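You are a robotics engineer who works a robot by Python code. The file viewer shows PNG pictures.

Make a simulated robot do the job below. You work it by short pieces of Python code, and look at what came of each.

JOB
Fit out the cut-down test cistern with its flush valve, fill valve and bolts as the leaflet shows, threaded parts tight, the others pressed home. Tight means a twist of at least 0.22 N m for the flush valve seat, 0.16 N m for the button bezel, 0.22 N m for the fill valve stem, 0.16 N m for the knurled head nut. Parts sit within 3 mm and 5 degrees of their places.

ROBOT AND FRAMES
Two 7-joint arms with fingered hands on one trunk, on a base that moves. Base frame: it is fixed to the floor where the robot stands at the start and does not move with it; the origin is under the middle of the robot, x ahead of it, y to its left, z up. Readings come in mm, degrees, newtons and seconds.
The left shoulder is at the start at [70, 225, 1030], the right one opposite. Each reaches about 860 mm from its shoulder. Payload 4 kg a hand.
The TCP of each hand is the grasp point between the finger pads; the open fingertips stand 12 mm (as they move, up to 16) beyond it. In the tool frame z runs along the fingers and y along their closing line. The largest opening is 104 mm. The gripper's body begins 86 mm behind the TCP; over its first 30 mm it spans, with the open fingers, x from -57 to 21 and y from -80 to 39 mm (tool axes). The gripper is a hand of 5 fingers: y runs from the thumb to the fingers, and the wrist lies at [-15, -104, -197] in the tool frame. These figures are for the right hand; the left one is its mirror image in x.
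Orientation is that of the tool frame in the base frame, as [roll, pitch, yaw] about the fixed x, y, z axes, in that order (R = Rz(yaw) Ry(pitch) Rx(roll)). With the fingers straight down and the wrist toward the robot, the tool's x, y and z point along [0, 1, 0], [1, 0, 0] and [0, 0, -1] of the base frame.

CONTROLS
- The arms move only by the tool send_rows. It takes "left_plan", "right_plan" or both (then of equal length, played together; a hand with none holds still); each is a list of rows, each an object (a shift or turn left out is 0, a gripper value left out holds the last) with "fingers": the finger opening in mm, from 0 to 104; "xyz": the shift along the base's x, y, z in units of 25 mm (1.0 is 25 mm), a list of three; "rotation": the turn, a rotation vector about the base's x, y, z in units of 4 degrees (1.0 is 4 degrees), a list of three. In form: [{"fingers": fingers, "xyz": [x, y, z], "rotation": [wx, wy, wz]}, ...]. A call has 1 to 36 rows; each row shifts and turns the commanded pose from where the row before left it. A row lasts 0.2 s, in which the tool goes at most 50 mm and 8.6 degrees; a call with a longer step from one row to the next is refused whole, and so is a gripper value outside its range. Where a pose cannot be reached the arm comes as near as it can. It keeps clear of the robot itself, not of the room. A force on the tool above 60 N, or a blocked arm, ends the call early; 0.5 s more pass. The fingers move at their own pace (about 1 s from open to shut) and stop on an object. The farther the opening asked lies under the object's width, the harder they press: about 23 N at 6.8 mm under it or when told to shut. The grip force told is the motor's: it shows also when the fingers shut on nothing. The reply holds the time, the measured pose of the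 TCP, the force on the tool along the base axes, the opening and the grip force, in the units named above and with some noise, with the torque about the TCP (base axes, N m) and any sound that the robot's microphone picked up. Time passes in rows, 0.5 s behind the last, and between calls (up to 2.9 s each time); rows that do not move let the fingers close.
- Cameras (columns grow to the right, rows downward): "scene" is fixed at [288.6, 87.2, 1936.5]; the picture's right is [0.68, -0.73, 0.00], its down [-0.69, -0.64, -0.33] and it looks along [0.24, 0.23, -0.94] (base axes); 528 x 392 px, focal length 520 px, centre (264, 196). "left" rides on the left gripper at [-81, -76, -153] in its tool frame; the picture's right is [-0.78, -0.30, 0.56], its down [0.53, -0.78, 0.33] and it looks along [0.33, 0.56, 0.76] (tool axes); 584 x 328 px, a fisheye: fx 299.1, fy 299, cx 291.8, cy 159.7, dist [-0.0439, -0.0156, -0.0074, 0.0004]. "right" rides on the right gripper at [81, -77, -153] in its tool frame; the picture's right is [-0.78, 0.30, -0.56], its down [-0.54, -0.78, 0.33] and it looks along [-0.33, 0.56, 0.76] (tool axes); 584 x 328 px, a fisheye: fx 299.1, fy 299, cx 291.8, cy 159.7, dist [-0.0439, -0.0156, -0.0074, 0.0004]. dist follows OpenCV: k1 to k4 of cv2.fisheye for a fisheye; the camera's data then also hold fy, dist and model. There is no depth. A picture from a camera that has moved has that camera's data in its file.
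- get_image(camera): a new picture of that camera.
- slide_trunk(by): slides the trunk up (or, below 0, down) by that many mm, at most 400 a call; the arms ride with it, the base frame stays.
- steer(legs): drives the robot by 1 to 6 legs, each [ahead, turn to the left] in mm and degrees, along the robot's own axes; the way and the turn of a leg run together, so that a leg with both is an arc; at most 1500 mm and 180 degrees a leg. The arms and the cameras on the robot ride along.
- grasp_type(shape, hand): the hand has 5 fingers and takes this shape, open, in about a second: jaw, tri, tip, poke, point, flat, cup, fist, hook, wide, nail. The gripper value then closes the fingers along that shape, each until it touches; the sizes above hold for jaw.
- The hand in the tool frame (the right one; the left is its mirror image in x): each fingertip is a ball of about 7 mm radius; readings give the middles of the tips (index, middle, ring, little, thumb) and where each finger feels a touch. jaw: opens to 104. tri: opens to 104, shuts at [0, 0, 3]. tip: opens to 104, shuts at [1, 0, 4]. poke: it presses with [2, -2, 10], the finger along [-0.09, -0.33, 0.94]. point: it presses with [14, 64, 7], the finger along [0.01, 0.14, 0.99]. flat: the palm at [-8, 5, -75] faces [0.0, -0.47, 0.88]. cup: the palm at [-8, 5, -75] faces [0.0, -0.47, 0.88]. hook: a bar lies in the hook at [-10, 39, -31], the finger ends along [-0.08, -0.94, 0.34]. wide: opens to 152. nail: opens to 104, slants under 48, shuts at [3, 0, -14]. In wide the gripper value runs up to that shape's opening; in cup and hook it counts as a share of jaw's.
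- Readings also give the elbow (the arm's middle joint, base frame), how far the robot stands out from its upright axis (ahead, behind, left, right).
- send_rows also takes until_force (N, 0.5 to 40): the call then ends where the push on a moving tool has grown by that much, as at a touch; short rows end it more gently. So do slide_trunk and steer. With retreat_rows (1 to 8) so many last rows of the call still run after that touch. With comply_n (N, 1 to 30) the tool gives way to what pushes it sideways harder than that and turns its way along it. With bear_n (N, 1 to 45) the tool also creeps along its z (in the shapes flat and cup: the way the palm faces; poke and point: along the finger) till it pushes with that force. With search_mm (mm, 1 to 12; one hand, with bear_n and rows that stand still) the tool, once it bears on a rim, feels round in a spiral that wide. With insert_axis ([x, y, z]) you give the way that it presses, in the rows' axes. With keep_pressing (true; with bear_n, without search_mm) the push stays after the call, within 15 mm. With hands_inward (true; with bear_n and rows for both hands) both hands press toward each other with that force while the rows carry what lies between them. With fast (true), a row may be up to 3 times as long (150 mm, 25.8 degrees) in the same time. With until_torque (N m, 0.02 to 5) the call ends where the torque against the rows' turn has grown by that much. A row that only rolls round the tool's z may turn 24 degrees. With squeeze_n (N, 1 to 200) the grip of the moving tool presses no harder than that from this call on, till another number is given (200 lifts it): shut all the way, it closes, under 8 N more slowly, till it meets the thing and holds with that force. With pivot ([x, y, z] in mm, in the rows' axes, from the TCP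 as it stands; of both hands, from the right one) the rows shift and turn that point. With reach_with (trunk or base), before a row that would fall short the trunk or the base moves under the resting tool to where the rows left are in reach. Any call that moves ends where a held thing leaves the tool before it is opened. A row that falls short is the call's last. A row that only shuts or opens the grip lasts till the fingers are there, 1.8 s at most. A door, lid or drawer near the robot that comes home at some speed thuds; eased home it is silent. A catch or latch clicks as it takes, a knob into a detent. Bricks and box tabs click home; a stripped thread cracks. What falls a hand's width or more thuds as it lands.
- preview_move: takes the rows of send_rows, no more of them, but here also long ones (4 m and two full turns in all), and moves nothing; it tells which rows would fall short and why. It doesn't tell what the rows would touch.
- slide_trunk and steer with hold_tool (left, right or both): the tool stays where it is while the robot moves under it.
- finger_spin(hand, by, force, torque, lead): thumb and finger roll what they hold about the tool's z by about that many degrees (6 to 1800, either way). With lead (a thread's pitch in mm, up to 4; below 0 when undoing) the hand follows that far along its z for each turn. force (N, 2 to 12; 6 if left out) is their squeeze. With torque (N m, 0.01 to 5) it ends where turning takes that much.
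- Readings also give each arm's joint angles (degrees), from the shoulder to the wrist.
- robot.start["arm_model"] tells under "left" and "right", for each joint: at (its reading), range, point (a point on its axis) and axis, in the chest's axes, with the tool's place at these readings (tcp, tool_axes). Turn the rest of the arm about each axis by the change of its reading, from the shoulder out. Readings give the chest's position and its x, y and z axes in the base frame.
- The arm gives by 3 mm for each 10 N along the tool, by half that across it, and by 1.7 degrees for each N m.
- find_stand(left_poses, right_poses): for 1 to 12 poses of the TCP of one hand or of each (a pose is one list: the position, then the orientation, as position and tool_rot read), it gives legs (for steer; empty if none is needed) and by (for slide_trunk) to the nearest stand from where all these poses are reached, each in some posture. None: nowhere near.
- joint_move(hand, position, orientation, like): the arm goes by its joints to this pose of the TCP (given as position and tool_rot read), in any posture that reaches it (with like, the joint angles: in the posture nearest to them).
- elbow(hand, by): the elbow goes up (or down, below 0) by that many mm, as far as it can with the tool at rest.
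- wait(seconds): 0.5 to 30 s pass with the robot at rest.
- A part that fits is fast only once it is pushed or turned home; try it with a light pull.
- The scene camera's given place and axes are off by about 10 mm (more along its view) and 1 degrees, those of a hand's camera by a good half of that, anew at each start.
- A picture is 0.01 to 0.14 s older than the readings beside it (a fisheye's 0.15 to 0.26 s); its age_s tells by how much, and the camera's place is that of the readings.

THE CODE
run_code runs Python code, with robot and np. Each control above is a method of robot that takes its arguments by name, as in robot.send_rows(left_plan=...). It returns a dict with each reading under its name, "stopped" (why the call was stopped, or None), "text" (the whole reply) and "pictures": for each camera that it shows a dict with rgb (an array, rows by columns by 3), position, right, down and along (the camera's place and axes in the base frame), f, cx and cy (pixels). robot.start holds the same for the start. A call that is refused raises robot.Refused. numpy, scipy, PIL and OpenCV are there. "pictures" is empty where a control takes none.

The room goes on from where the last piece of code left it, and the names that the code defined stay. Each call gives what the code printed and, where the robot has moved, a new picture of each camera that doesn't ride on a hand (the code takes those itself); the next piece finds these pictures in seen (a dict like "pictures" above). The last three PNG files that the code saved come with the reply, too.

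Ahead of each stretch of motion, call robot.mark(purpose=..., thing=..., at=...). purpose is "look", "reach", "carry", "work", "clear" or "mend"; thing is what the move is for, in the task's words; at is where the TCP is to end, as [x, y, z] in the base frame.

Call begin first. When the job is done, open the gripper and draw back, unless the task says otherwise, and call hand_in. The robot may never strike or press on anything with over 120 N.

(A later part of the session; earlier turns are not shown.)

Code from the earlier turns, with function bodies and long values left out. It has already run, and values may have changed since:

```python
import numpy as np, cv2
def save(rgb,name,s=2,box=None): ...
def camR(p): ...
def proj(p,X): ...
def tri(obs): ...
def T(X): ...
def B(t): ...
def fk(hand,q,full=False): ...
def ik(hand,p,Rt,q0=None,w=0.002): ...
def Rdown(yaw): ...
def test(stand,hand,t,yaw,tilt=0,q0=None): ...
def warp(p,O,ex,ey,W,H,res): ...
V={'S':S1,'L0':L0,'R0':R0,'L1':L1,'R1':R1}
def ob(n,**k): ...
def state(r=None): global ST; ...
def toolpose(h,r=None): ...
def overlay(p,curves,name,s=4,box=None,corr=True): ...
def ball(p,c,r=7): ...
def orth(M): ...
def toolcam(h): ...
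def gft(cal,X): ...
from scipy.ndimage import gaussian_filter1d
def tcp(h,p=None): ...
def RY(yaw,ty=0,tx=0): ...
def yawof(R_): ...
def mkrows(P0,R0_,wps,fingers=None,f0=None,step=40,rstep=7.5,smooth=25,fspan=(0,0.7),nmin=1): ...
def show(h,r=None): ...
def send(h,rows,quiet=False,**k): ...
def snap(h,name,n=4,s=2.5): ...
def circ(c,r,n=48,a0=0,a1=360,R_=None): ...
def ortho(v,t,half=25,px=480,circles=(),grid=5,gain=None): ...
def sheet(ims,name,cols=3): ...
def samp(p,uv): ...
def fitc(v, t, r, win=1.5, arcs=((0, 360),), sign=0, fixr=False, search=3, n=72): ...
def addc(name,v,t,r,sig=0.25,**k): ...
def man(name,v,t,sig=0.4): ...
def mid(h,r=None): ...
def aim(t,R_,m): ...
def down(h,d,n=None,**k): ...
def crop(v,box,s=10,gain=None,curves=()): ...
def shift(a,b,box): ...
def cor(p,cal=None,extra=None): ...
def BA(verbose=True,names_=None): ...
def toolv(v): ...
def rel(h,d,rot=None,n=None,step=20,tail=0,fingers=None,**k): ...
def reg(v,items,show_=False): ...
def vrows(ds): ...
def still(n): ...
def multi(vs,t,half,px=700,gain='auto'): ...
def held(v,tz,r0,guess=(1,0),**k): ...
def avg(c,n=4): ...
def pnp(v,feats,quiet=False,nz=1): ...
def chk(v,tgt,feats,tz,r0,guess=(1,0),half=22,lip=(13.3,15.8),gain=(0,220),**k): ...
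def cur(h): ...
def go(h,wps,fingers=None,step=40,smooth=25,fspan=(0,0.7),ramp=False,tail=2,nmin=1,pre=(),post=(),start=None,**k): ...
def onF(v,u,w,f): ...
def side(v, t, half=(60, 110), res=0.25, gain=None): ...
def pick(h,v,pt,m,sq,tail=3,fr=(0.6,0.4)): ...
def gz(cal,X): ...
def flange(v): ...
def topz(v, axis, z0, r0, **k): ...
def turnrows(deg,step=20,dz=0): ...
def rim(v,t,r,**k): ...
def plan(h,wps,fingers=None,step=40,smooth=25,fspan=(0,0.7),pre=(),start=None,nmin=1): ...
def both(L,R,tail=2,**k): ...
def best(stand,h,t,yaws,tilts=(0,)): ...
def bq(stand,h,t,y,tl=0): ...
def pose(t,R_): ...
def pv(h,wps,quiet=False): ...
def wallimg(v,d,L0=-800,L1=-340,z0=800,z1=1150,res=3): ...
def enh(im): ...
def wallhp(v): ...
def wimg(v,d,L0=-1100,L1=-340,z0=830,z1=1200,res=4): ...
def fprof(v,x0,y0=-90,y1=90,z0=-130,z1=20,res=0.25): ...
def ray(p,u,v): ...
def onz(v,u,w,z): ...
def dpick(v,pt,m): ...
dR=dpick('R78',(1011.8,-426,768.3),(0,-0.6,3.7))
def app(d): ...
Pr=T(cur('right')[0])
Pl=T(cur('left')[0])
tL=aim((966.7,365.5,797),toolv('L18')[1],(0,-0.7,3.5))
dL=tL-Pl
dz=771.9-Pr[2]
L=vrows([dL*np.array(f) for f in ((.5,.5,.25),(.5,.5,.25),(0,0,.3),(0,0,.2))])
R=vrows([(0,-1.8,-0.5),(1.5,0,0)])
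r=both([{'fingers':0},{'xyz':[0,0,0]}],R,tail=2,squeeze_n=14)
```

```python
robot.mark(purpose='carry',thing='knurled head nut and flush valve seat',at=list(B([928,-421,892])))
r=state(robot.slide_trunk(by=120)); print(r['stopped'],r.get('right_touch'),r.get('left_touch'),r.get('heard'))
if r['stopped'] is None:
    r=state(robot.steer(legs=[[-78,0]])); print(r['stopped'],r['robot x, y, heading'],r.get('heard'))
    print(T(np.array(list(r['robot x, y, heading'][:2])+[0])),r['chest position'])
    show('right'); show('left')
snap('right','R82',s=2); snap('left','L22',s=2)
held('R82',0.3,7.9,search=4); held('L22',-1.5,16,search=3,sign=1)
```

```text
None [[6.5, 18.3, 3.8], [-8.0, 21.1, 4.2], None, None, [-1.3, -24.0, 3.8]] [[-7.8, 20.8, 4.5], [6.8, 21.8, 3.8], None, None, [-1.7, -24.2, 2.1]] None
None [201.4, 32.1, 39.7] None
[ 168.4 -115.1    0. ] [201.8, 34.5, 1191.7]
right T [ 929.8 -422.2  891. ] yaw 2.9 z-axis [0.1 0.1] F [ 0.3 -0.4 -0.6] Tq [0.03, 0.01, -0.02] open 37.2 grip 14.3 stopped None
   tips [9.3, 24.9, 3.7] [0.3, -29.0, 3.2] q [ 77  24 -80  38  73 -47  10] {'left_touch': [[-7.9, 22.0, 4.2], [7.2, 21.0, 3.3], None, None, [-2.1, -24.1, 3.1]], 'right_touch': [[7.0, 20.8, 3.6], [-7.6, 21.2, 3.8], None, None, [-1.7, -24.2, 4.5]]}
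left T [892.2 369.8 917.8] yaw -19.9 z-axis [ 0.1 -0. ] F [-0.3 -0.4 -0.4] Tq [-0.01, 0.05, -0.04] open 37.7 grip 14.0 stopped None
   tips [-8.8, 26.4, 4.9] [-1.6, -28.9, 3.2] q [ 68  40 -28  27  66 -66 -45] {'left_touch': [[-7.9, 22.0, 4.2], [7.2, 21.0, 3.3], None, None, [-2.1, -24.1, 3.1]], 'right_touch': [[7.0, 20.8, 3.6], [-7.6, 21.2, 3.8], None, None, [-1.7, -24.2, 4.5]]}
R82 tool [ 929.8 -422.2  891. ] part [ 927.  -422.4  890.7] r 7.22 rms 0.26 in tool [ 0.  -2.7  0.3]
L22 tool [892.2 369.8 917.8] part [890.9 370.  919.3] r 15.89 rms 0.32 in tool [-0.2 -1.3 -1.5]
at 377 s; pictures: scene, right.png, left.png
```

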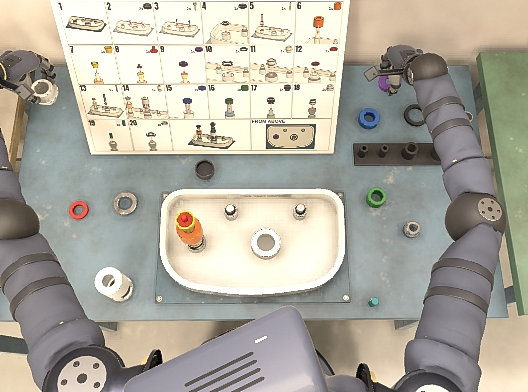

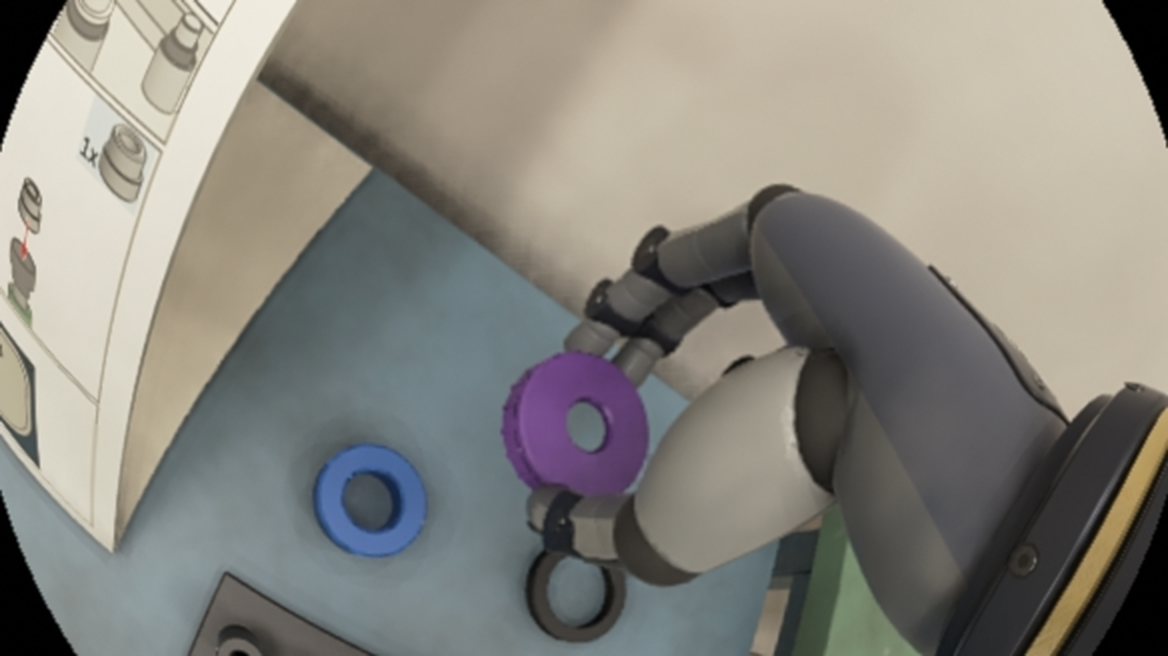

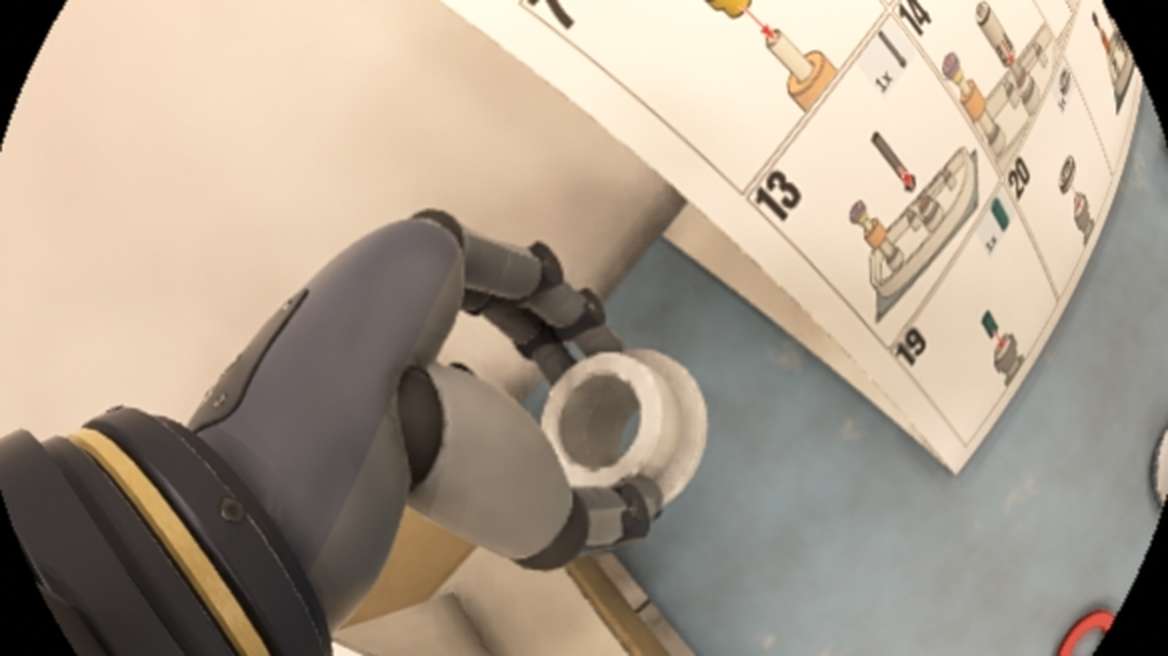

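```python
robot.mark(purpose='carry',thing='knurled head nut',at=list(B([565.5,25.3,1008])))
R=plan('right',[((800,-405,985),8),((660,-230,1040),32),((575,-20,1030),56),((566,26.5,1008),60)],smooth=50)
L=plan('left',[((790,345,960),-30),((655,240,1015),-52)],smooth=50,nmin=len(R)-4)
print(len(R),len(L)); print(robot.preview_move(left_plan=L)['text'][:60]); print(robot.preview_move(right_plan=R)['text'][:60])
r=both(L,R,tail=3)
snap('right','R83',n=5); snap('left','L23',n=5)
```

```text
18 14
every row is in reach
left fingertips at the last pose, as n
every row is in reach
right fingertips at the last pose, as 
left T [ 653.9  240.6 1017.9] yaw -52.2 z-axis [-0.1 -0. ] F [ 0.4  1.3 -0.6] Tq [0.03, -0.01, -0.01] open 37.7 grip 13.6 stopped None
   tips [-8.8, 26.4, 4.9] [-0.7, -28.5, 3.3] q [ 18  76  -4 107  99 -76 -30] {'left_mean force': [-0.12, 0.18, -0.48], 'left_touch': [[-7.2, 21.2, 4.2], [7.1, 21.6, 4.8], None, None, [-0.9, -24.4, 2.9]], 'right_mean force': [0.18, 0.24, -0.74], 'right_touch': [[7.2, 21.1, 4.2], [-7.9, 21.3, 4.0], None, None, [-0.2, -24.3, 4.2]], "left joints allow a turn about the tool's z of": [150.0, -200.0], "right joints allow a turn about the tool's z of": [90.0, -120.0]}
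right T [ 564.1   26.3 1008.9] yaw 59.8 z-axis [-0.2  0.3] F [-0.1  0.1 -0.4] Tq [-0.03, -0.01, -0.02] open 36.8 grip 13.7 stopped None
   tips [9.3, 24.9, 3.7] [0.3, -29.0, 3.2] q [ 86   6 -84 109  64 -67  42] {'left_mean force': [-0.12, 0.18, -0.48], 'left_touch': [[-7.2, 21.2, 4.2], [7.1, 21.6, 4.8], None, None, [-0.9, -24.4, 2.9]], 'right_mean force': [0.18, 0.24, -0.74], 'right_touch': [[7.2, 21.1, 4.2], [-7.9, 21.3, 4.0], None, None, [-0.2, -24.3, 4.2]], "left joints allow a turn about the tool's z of": [150.0, -200.0], "right joints allow a turn about the tool's z of": [90.0, -120.0]}
at 381 s; pictures: scene, right.png, left.png
```

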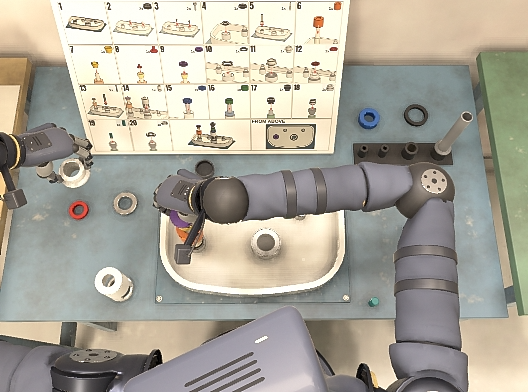

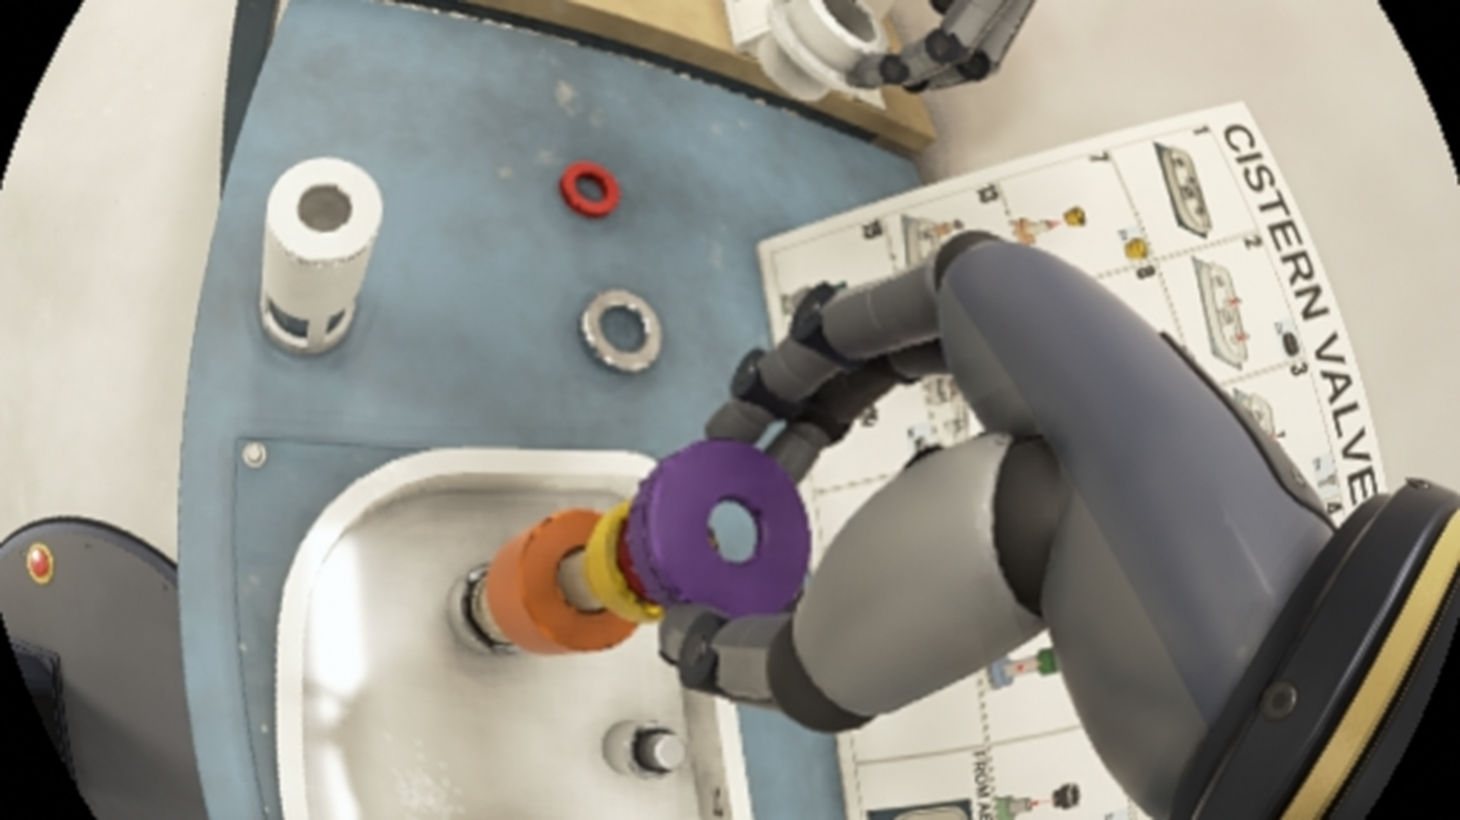

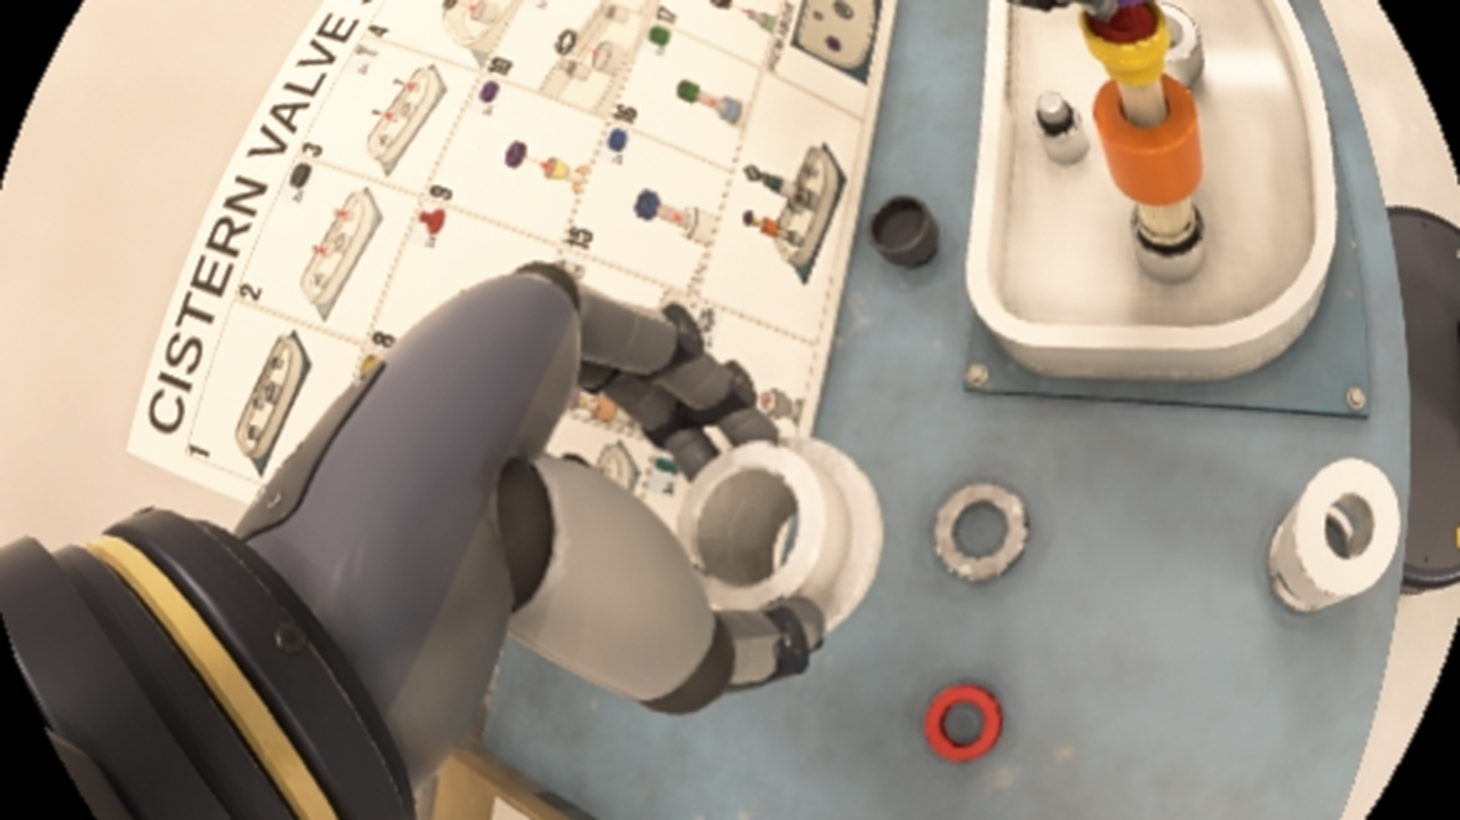

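```python
pnp('R83',['b2top','house','red']); pnp('L23',['b2top','house','red'])
c=held('R83',0.3,7.9,search=4)
print(fitc('R83',c,23,search=2,arcs=((-60,90),)))
print('cup',fitc('R83',(565.5,25.3,970.5),15.5,search=3,arcs=((130,250),),fixr=True))
print('cupL',fitc('L23',(565.5,25.3,970.5),15.5,search=3,arcs=((20,160),),fixr=True))
ims=[side('R83',(565.5,25.3,965),(35,60),0.16),side('L23',(565.5,25.3,965),(35,60),0.16)]
sheet(ims,'a.png',2)
ims=[ortho('R83',(565.5,25.3,970.5),30,480,circles=[(565.5,25.3,970.5,15.5),(565.5,25.3,970.5,19)]),ortho('L23',(565.5,25.3,970.5),30,480,circles=[(565.5,25.3,970.5,15.5),(565.5,25.3,970.5,19)]),ortho('R83',c,30,480,circles=[(*c,7.9),(*c,23)])]
sheet(ims,'b.png',3)
```

```text
b2top [-0.2 -0.4  0. ] r 8.37 rms 0.33
   house [0.1 0.3 0. ] r 13.34 rms 0.30
   red [0.2 0.3 0. ] r 21.89 rms 0.34
  shift [ 0.2  0.3 -1.1] cost 7.6 tool [ 564.3   26.7 1007.8]
   b2top [0.5 0.2 0. ] r 9.08 rms 0.38
   house [-0.8  0.1  0. ] r 13.57 rms 0.23
   red [ 0.5 -0.2  0. ] r 21.85 rms 0.40
  shift [ 0. -0. -1.] cost 11.0 tool [ 653.8  240.6 1016.8]
R83 tool [ 564.3   26.7 1007.8] part [ 562.8   24.6 1007.5] r 7.33 rms 0.19 in tool [ 0.2 -2.5  0.3]
(array([ 564.9,   25.3, 1007.5]), np.float64(22.810424675604555), 0.21531078479264942)
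cup (array([564.5,  25.4, 970.5]), 15.5, 0.33504672845802824)
cupL (array([565.6,  28.4, 970.5]), 15.5, 0.37504966388724625)
at 381 s; pictures: a.png, b.png
```

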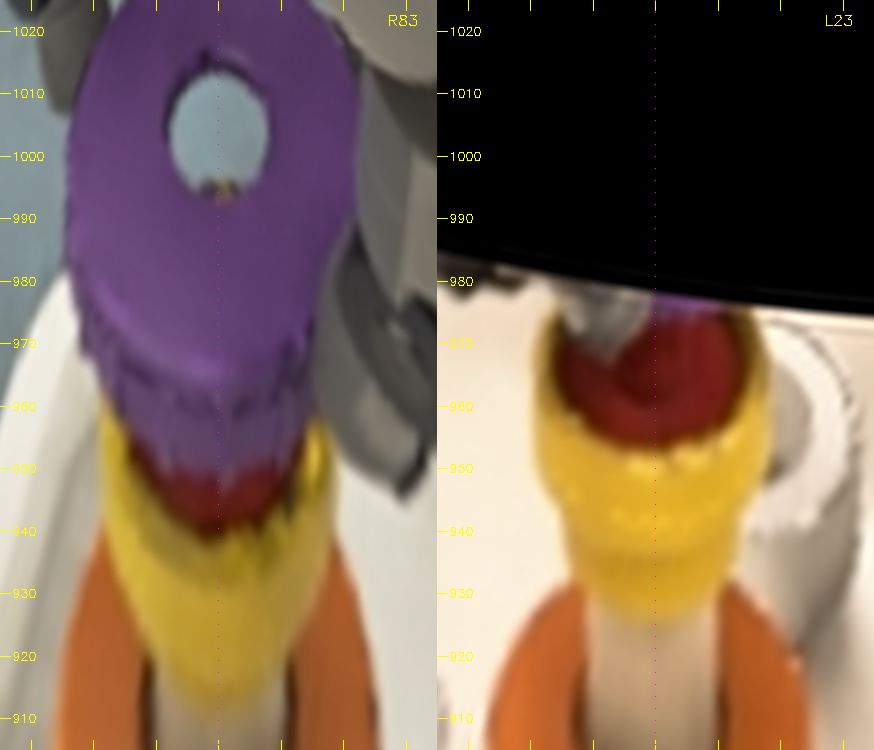

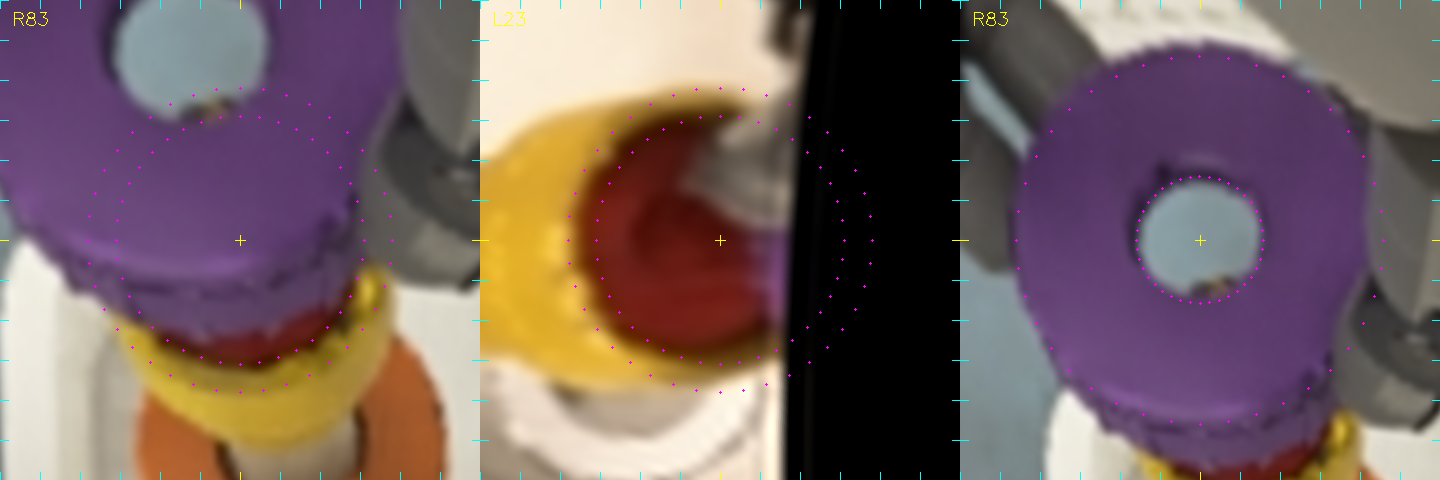

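```python
robot.mark(purpose='carry',thing='knurled head nut',at=list(B([565.9,26.9,978])))
r=send('right',vrows([(1.7,0.3,-8),(0,0,-6),(0,0,-5),(0,0,-4)]+[(0,0,-2.5)]*7),until_force=3)
state(robot.wait(seconds=0.5)); show('right')
snap('right','R84',s=0); snap('left','L24',s=0)
pnp('R84',['b2top','house','red'],True); c=held('R84',0.3,23.2,search=2,arcs=((-60,90),))
sheet([crop('R84',(215,160,345,270),6),side('L24',(565.5,25.3,965),(33,33),0.1)[:660]],'a.png',2)
```

```text
right T [565.   27.4 979.1] yaw 59.9 z-axis [-0.3  0.2] F [ 0.7 -0.8  2. ] Tq [-0.07, 0.03, 0.0] open 37.1 grip 13.8 stopped stopped in row 9 (right hand): the force on the tool changed by as much as was asked; the commanded pose now lies on the row's line, as far along as the tool got
   tips [9.3, 24.9, 3.7] [0.3, -29.0, 3.2] q [ 83   6 -87 108  60 -65  42] {'left_touch': [[-8.1, 20.6, 3.6], [6.0, 21.1, 3.7], None, None, [-2.4, -23.4, 2.8]], 'right_touch': [[6.6, 21.2, 3.9], [-7.7, 21.0, 4.5], None, None, [-0.6, -24.3, 3.4]], "right joints allow a turn about the tool's z of": [90.0, -120.0], 'stopped in row 9 (right hand)': "the force on the tool changed by as much as was asked; the commanded pose now lies on the row's line, as far along as the tool got"}
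right T [564.8  27.4 979.2] yaw 59.9 z-axis [-0.3  0.1] F [ 2.2 -0.9  1.4] Tq [-0.08, 0.08, 0.02] open 37.6 grip 14.1 stopped None
   tips [7.6, 24.9, 3.5] [0.3, -29.0, 3.2] q [ 83   6 -87 108  60 -66  42] {'left_mean force': [0.22, -0.09, -0.53], 'left_touch': [[-8.7, 20.8, 4.0], [7.6, 21.1, 4.2], None, None, [-2.2, -23.6, 2.5]], 'right_mean force': [1.2, 0.38, 1.6], 'right_touch': [[7.8, 20.9, 3.1], [-7.8, 21.0, 4.3], None, None, [0.0, -24.3, 4.5]]}
  shift [ 0.5 -0.2 -0.7] cost 3.4 tool [565.4  27.2 978.6]
R84 tool [565.4  27.2 978.6] part [565.4  25.1 978.3] r 23.69 rms 0.37 in tool [-1.1 -1.8  0.3]
at 384 s; pictures: scene, a.png
```

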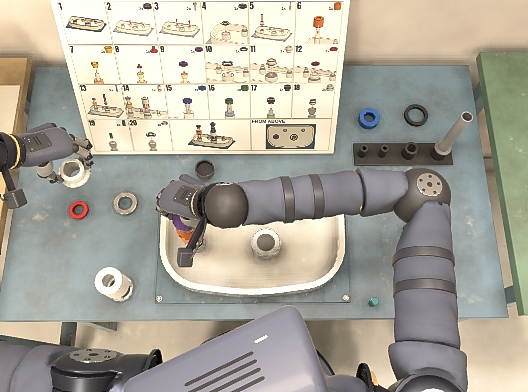

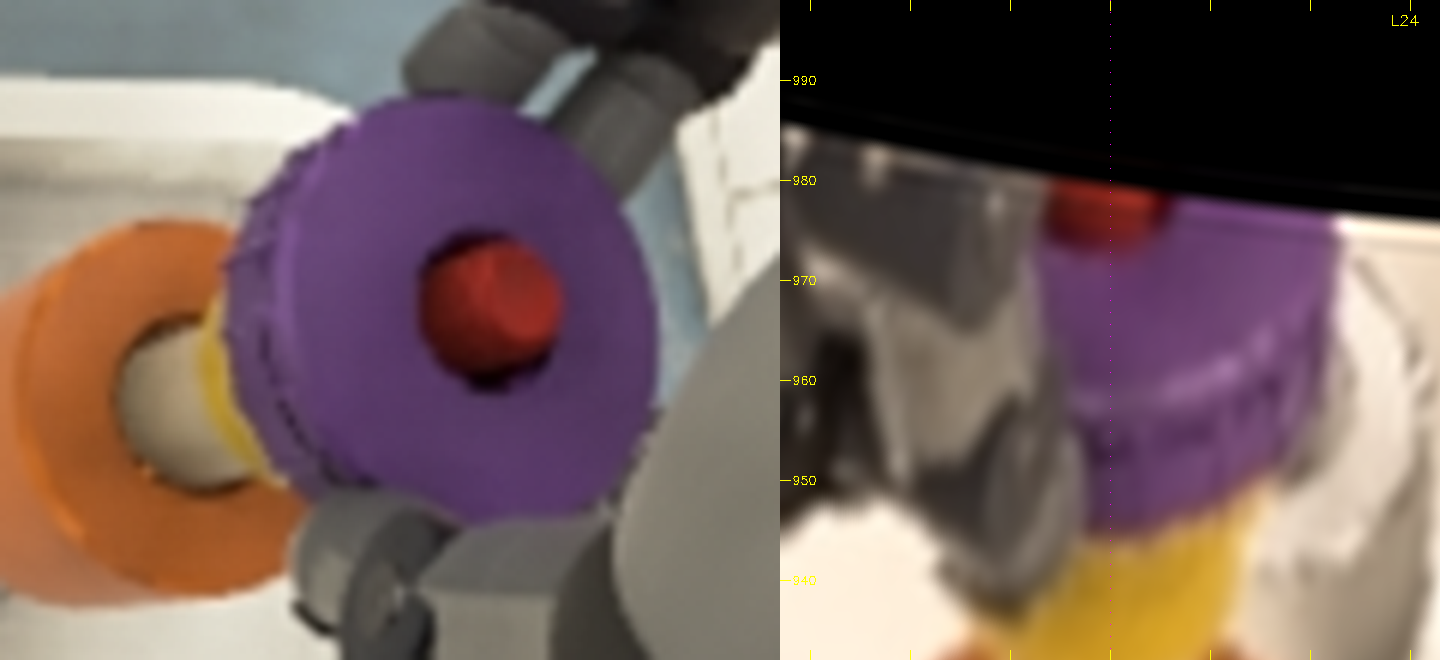

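```python
robot.mark(purpose='work',thing='knurled head nut',at=list(B([565.5,25.3,976])))
def pivot_of(h,m):
    return (cur(h)[1]@np.array(m,float)).tolist()
mN=(-0.4,-1.6,0)
r=send('right',vrows([(0.3,0,-1.8)])+turnrows(80,14,dz=-0.5)+still(3),pivot=pivot_of('right',mN),until_torque=0.15)
snap('right','R85',s=0); snap('left','L25',s=0)
pnp('R85',['b2top','bossC'] if False else ['b2top'],True); c=held('R85',0.3,23.2,search=2,arcs=((-140,10),))
sheet([crop('R85',(215,160,345,270),6),side('L25',(565.5,25.3,965),(33,33),0.1)[:660]],'a.png',2)
```

```text
right T [567.3  25.9 977.4] yaw -20.0 z-axis [ 0.1 -0. ] F [ 0.5 -0.9  3.7] Tq [0.01, 0.05, 0.05] open 38.8 grip 13.9 stopped None
   tips [7.6, 24.9, 3.5] [1.1, -29.7, 2.7] q [  89  -16  -92   96   59 -110  123] {'left_mean force': [-0.32, -0.31, -0.12], 'left_touch': [[-8.0, 21.5, 4.2], [7.1, 20.9, 3.6], None, None, [-2.4, -22.8, 3.3]], 'right_mean force': [0.36, -0.02, 3.75], 'right_touch': [[7.0, 21.6, 3.4], [-6.6, 21.1, 3.8], None, None, [-0.4, -23.8, 3.4]], "right joints allow a turn about the tool's z of": [20.0, -200.0]}
  shift [-0.3 -0.3  0.1] cost 0.7 tool [566.9  25.5 977.5]
R85 tool [566.9  25.5 977.5] part [565.4  25.  977.2] r 23.43 rms 0.16 in tool [-0.9 -1.2  0.3]
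at 386 s; pictures: scene, a.png
```

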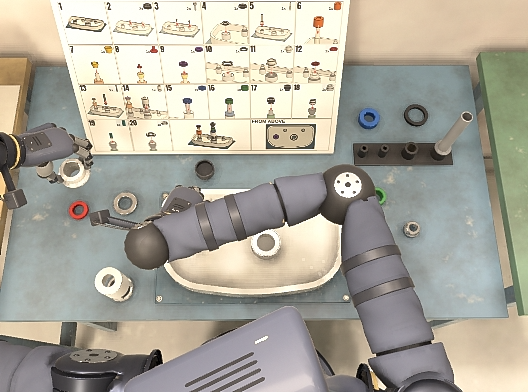

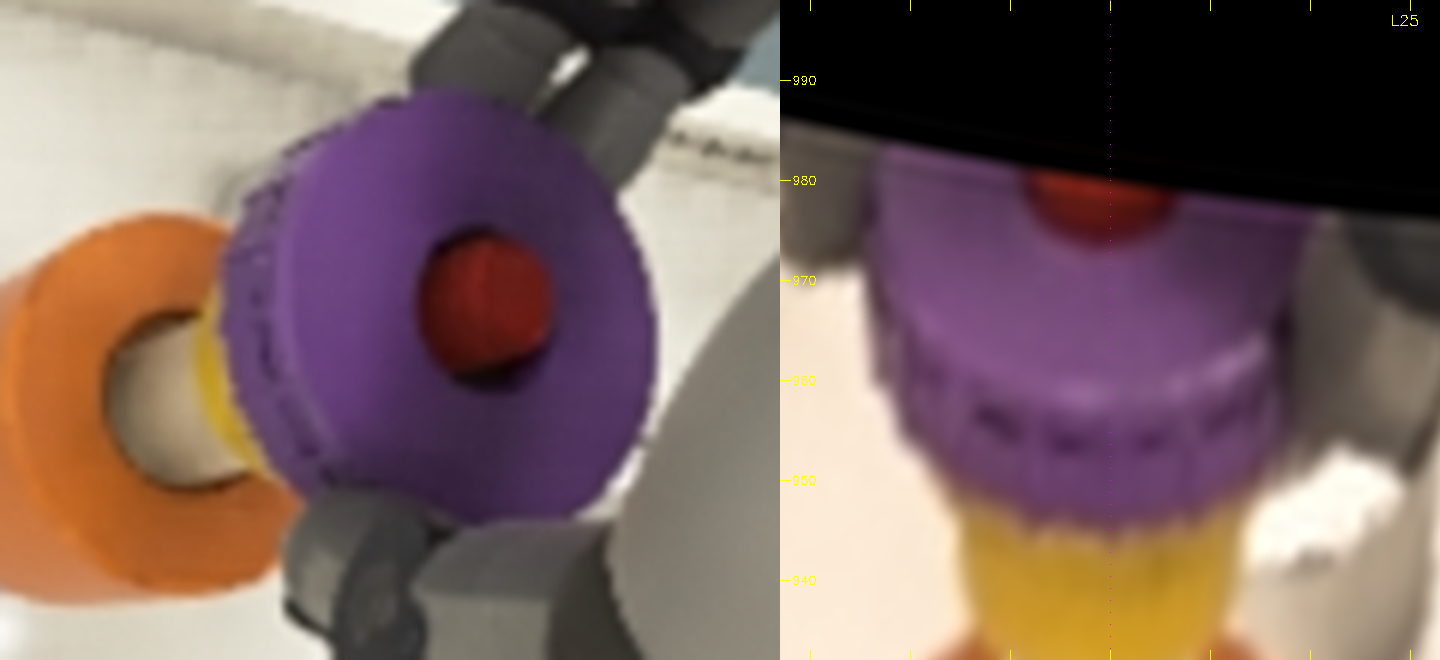

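```python
def yaw_now(h): return yawof(cur(h)[1])
def stroke(h,axis,zgrip,m,y0,y1,op,sq,tq,push=1.5,lead=2.0,step=19,quiet=True,back_step=23):
    # open, swing back about the axis to yaw y0, grip, turn clockwise to y1
    P_,R_=cur(h); y=yawof(R_)
    tgt=aim((axis[0],axis[1],zgrip),RY(y),(m[0],m[1],0)); d=tgt-T(P_)
    rows=turnrows(-(y0-y),back_step)
    first={'fingers':op}
    sh={'xyz':(B(d)/25).tolist()}
    r=send(h,[first,sh]+rows+[{'xyz':[0,0,0]},{'fingers':0}],quiet=True,pivot=pivot_of(h,(m[0],m[1],0)),squeeze_n=sq)
    if r['stopped']: show(h,r); return r
    tc=r.get(h+'_touch'); 
    if not tc or tc[4] is None or (tc[0] is None and tc[1] is None): print('no grip',tc); show(h,r); r=dict(r); r['stopped']='nogrip'; return r
    F0=T(np.array(r[h+'_contact_force'])); 
    rows=turnrows(y0-y1,step,dz=-(push+lead*(y0-y1)/360))
    r=send(h,rows+still(2),quiet=True,pivot=pivot_of(h,(m[0],m[1],0)),until_torque=tq)
    P_,R_=cur(h)
    print('F0',F0,'end T',T(P_),'yaw %.1f'%yawof(R_),'F',T(np.array(r[h+'_contact_force'])),'Tq',np.round(T(np.array(r[h+'_torque'])),2),'touch z',[None if t is None else t[2] for t in r.get(h+'_touch',[])],r.get('heard'),r['stopped'])
    return r
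print(robot.preview_move(right_plan=turnrows(-135,8))['text'][:100])
mN=(-0.5,-1.3,0); zN=978.0
r=stroke('right',(565.5,25.3),zN,mN,115,-12,58,9,0.14)
snap('right','R86',s=0); snap('left','L26',s=0)
def nutz(v):
    pnp(v,['b2top'],True); y=yawof(toolv(v)[1])
    return topz(v,(565.5,25.3),T(toolv(v)[0])[2],23.4,search=2,arcs=((y-120,y+30),))
nutz('R85'); nutz('R86')
sheet([crop('R86',(215,160,345,270),6),side('L26',(565.5,25.3,965),(33,33),0.1)[:660]],'a.png',2)
```

```text
every row is in reach
right fingertips at the last pose, as now bent (base frame): [[370.0, 410.0, 9
F0 [-1.1 -0.7  0.4] end T [567.5  25.9 975.8] yaw -12.4 F [1.6 4.6 1.7] Tq [0.  0.  0.1] touch z [4.3, 2.8, None, None, 3.4] None None
  shift [-0.3 -0.3  0.1] cost 0.7 tool [566.9  25.5 977.5]
R85 rim z 977.5 r 23.35 side miss [-0.2 -0.1] rms 0.16
  shift [-0.3  0.2 -0.3] cost 0.7 tool [567.1  26.4 976.3]
R86 rim z 978.3 r 23.35 side miss [0.1 0. ] rms 0.22
at 394 s; pictures: scene, a.png
```

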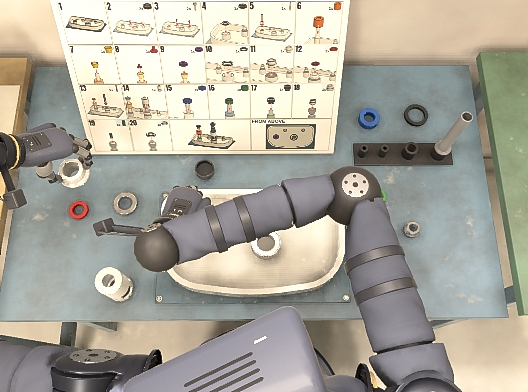

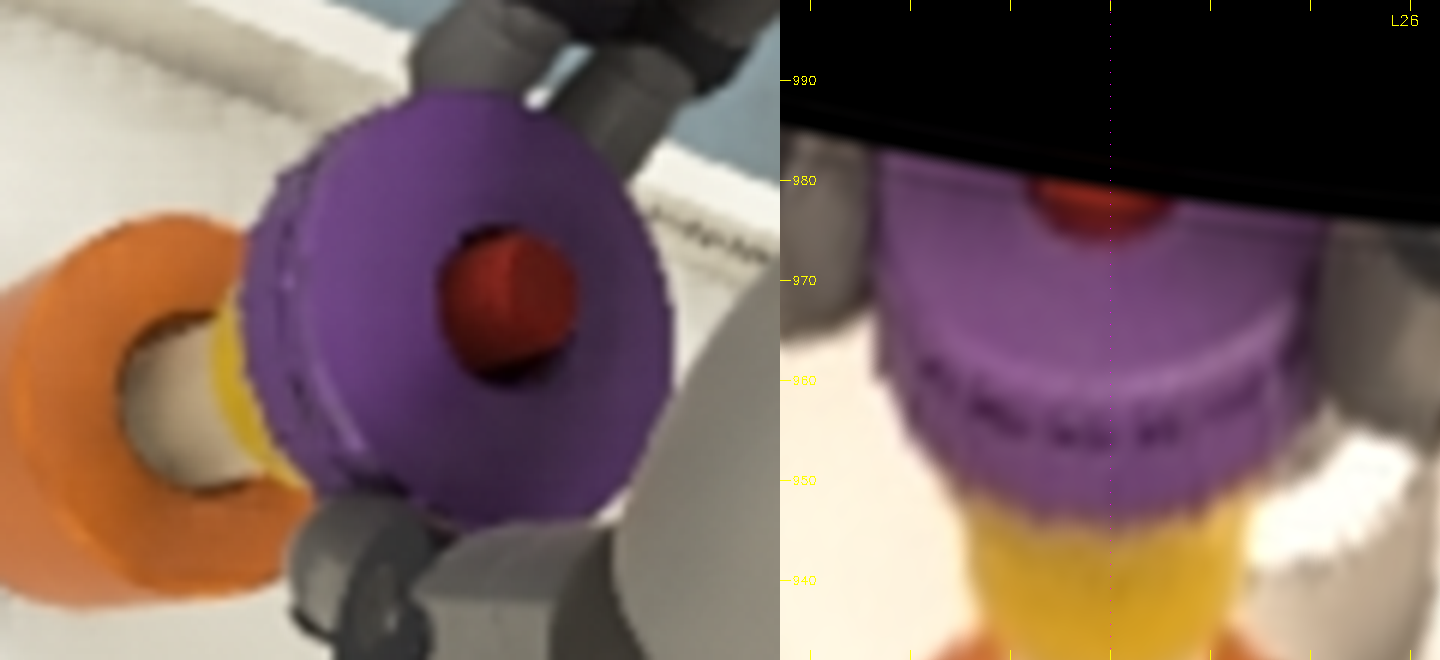

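```python
snap('left','L26',n=10,s=0)
ims=[side(v,(565.5,25.3,945),(28,33),0.1) for v in ('L24','L25','L26')]
sheet(ims,'a.png',3)
def prof(v,zs=np.arange(915,965,0.1),w=(-2,0,2,4,6)):
    q=cor(V[v]); X=B(np.array([565.5,25.3,0])); d=X-q['position']; d[2]=0; d/=np.linalg.norm(d); ex=np.cross(d,[0,0,1.])
    Pts=X[None,None,:]+np.array(w)[:,None,None]*ex+zs[None,:,None]*np.array([0,0,1.])
    I=samp(V[v],proj(q,Pts)).mean(0); y=I[:,1]-I[:,2]   # yellow: G-B
    g=np.gradient(gaussian_filter1d(y,4))
    a=zs[np.argmin(np.where(zs>935,g,0))]; b=zs[np.argmax(np.where(zs<935,g,0))]
    return round(a,1),round(b,1),round(a-b,1)
for v in ('L24','L25','L26'): print(v,prof(v))
```

```text
L24 (np.float64(944.0), np.float64(928.2), np.float64(15.8))
L25 (np.float64(944.4), np.float64(929.0), np.float64(15.4))
L26 (np.float64(945.1), np.float64(929.6), np.float64(15.5))
at 394 s; pictures: a.png
```

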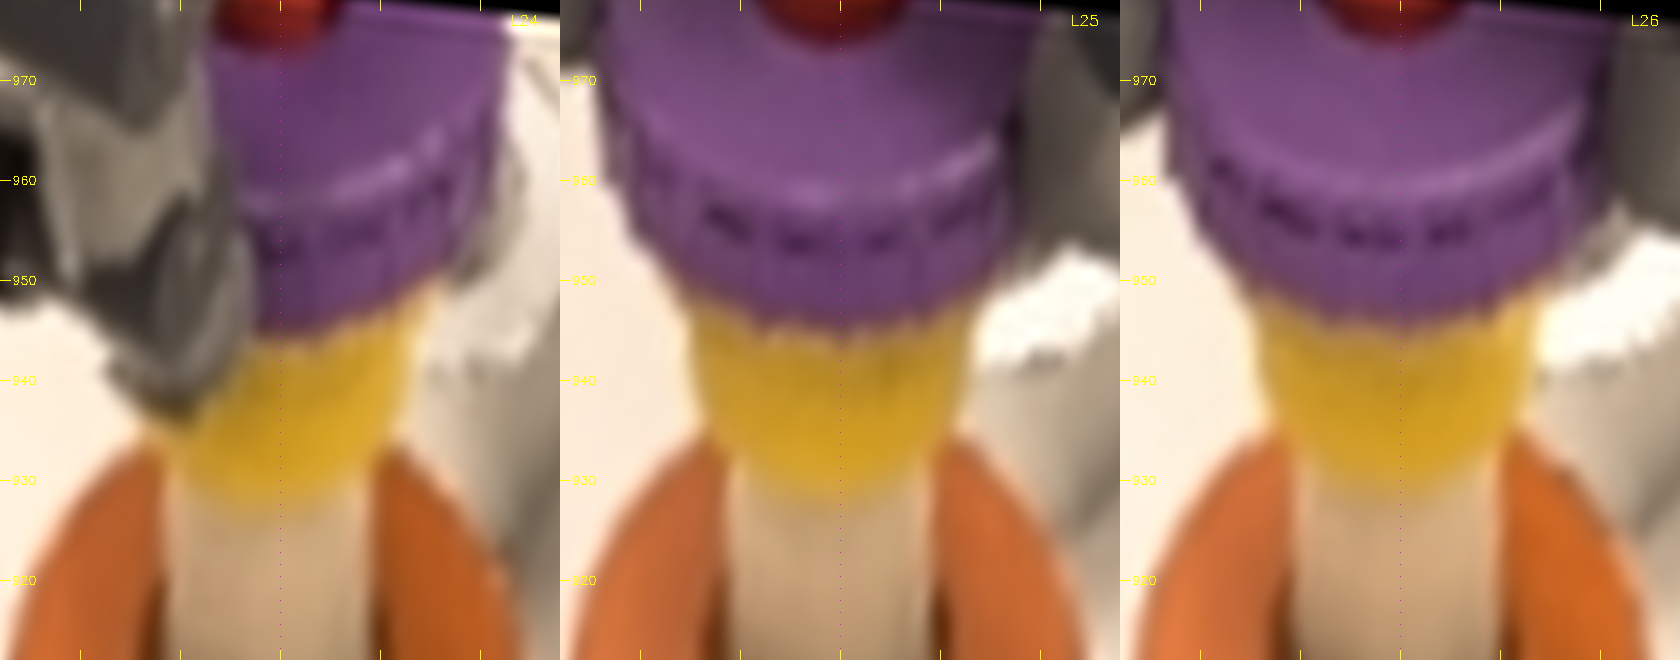

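```python
for i in (27,28):
    r=stroke('right',(565.5,25.3),977.5,(-0.8,-1.3,0),115,-10,58,10,0.16,push=2.0)
    snap('left','L%d'%i,n=8,s=0); snap('right','R%d'%(i+60),s=0); print(prof('L%d'%i)); nutz('R%d'%(i+60))
    if r['stopped']: break
sheet([side(v,(565.5,25.3,945),(28,33),0.1) for v in ('L25','L27','L%d'%i)],'a.png',3)
sheet([crop(v,(215,160,345,270),4) for v in ('R85','R87','R%d'%(i+60))],'b.png',3)
```

```text
F0 [-0.1  0.4 -0.1] end T [567.7  26.9 975.9] yaw -9.8 F [1.8 3.4 4.1] Tq [0. 0. 0.] touch z [3.9, 4.1, None, None, 3.0] None None
(np.float64(942.9), np.float64(928.0), np.float64(14.9))
  shift [ 0.5  1.3 -0.5] cost 7.5 tool [567.9  27.7 974.3]
R87 rim z 977.5 r 21.60 side miss [1.3 0.9] rms 0.31
F0 [ 0.2  0.2 -0.2] end T [566.8  26.3 975.1] yaw -9.9 F [2.4 6.9 3.6] Tq [0.  0.1 0. ] touch z [2.9, 3.9, None, None, 3.3] None None
(np.float64(942.8), np.float64(928.4), np.float64(14.4))
  shift [1.1 0.6 0.2] cost 5.5 tool [568.6  28.3 974.5]
R88 rim z 977.0 r 22.72 side miss [2.3 1.6] rms 0.39
at 409 s; pictures: scene, a.png, b.png
```

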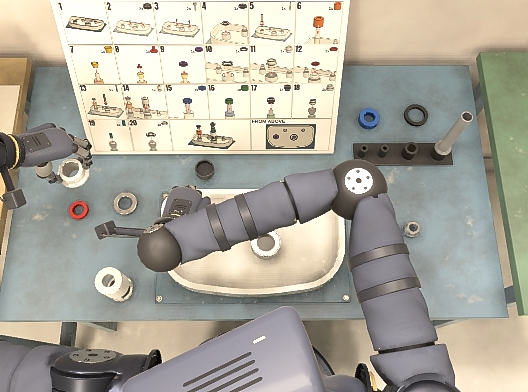

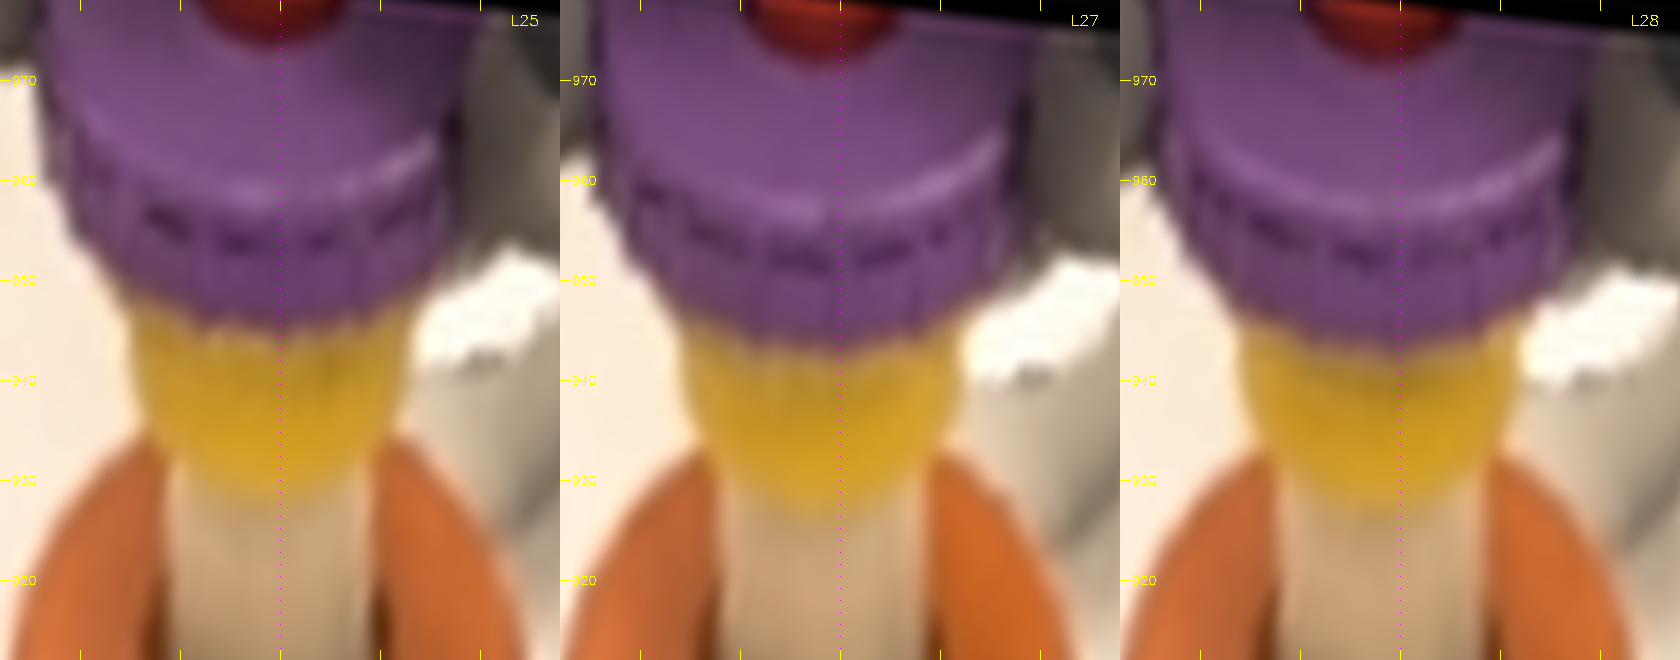

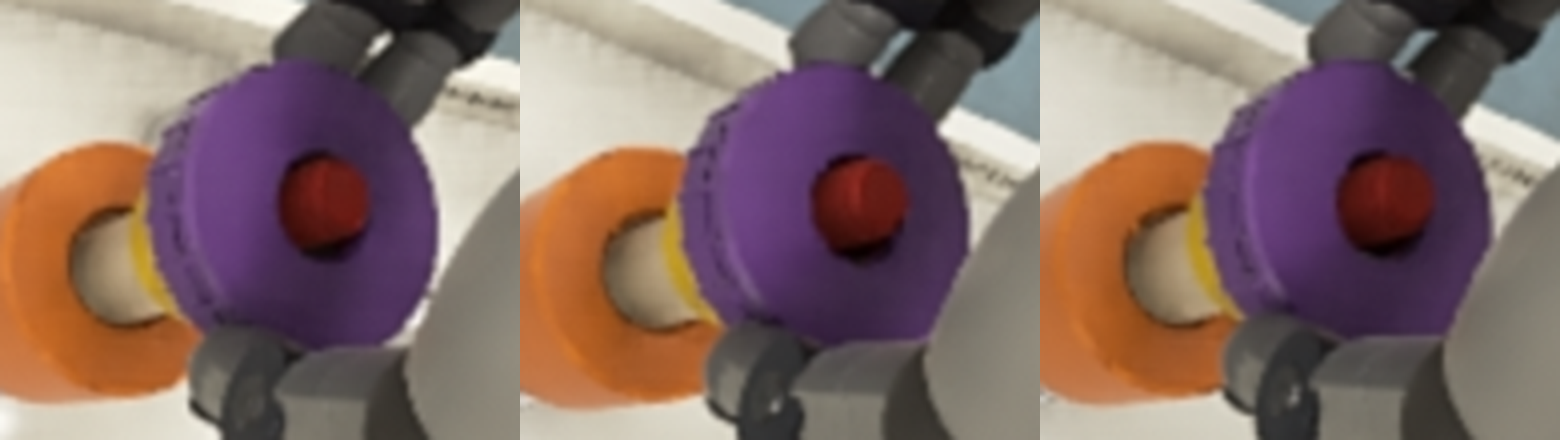

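```python
print(r['text'])
P_,Rc=toolv('R88'); 
V['R88']['extra']=np.zeros(6); V['R87']['extra']=np.zeros(6)
for v in ('R85','R86','R87','R88'):
    tp=T(toolv(v)[0]); c=held(v,tp[2]-976.5,7.9,search=3,guess=(-1,-1.5),arcs=((20,230),))
```

```text
time: 408.6
left_position: [309.9, 625.4, 1016.2]
left_tool_rot: [-180.0, 0.0, 81.3]
left_contact_force: [0.0, 1.0, -0.3]
left_mean force: [-0.06, -0.04, -0.7]
left_torque: [-0.02, 0.01, 0.0]
left_opening: 38.5
left_finger_force: 13.8
left_shape: tri
left_fingertips: [[-7.8, 24.9, 4.6], [8.9, 25.0, 3.1], [25.0, -3.2, -65.5], [36.9, -5.9, -69.6], [-1.2, -30.6, 2.6]]
left_touch: [[-7.9, 21.5, 4.2], [7.1, 19.7, 2.7], -, -, [-0.9, -24.8, 3.3]]
left_joint angles: [18.8, 75.6, -3.6, 106.6, 99.0, -76.4, -29.5]
left_elbow: [-55.8, 524.8, 1116.9]
right_position: [394.3, 407.4, 975.9]
right_tool_rot: [179.8, -0.4, 123.5]
right_contact_force: [-3.0, 6.7, 3.6]
right_mean force: [-3.1, 6.26, 3.66]
right_torque: [-0.02, 0.06, 0.01]
right_opening: 39.6
right_finger_force: 10.2
right_shape: tri
right_fingertips: [[8.7, 25.3, 3.1], [-9.2, 27.1, 3.8], [-25.1, -4.3, -64.7], [-36.5, -5.6, -71.0], [2.4, -28.8, 2.3]]
right_touch: [[8.3, 21.1, 2.9], [-8.0, 22.6, 3.9], -, -, [1.1, -23.5, 3.3]]
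right_joint angles: [91.3, -12.8, -94.0, 100.8, 57.5, -103.3, 117.1]
right_elbow: [583.7, 180.8, 1192.5]
right joints allow a turn about the tool's z of: [30.0, -200.0]
trunk travel left (down, up): [-683.0, 257.0]
robot x, y, heading: [201.5, 32.2, 39.7]
stands out: [523.0, 270.0, 616.0, 308.0]
chest position: [199.5, 35.1, 1189.7]
chest axes: [[0.7707, 0.6372, -0.0002], [-0.6372, 0.7707, -0.0016], [-0.0009, 0.0014, 1.0]]
R85 tool [566.9  25.5 977.5] part [565.6  23.7 976.5] r 8.72 rms 0.13 in tool [-2.1 -0.6  1. ]
R86 tool [567.1  26.4 976.3] part [566.7  23.1 976.5] r 8.56 rms 0.24 in tool [-3.3  0.3 -0.2]
R87 tool [567.3  26.  975. ] part [565.9  23.2 976.5] r 8.59 rms 0.24 in tool [-3.  -1.  -1.6]
R88 tool [567.2  27.6 974.4] part [566.2  25.  976.5] r 8.10 rms 0.25 in tool [-2.7 -0.5 -2.1]
at 409 s; pictures: none, as the robot has not moved
```

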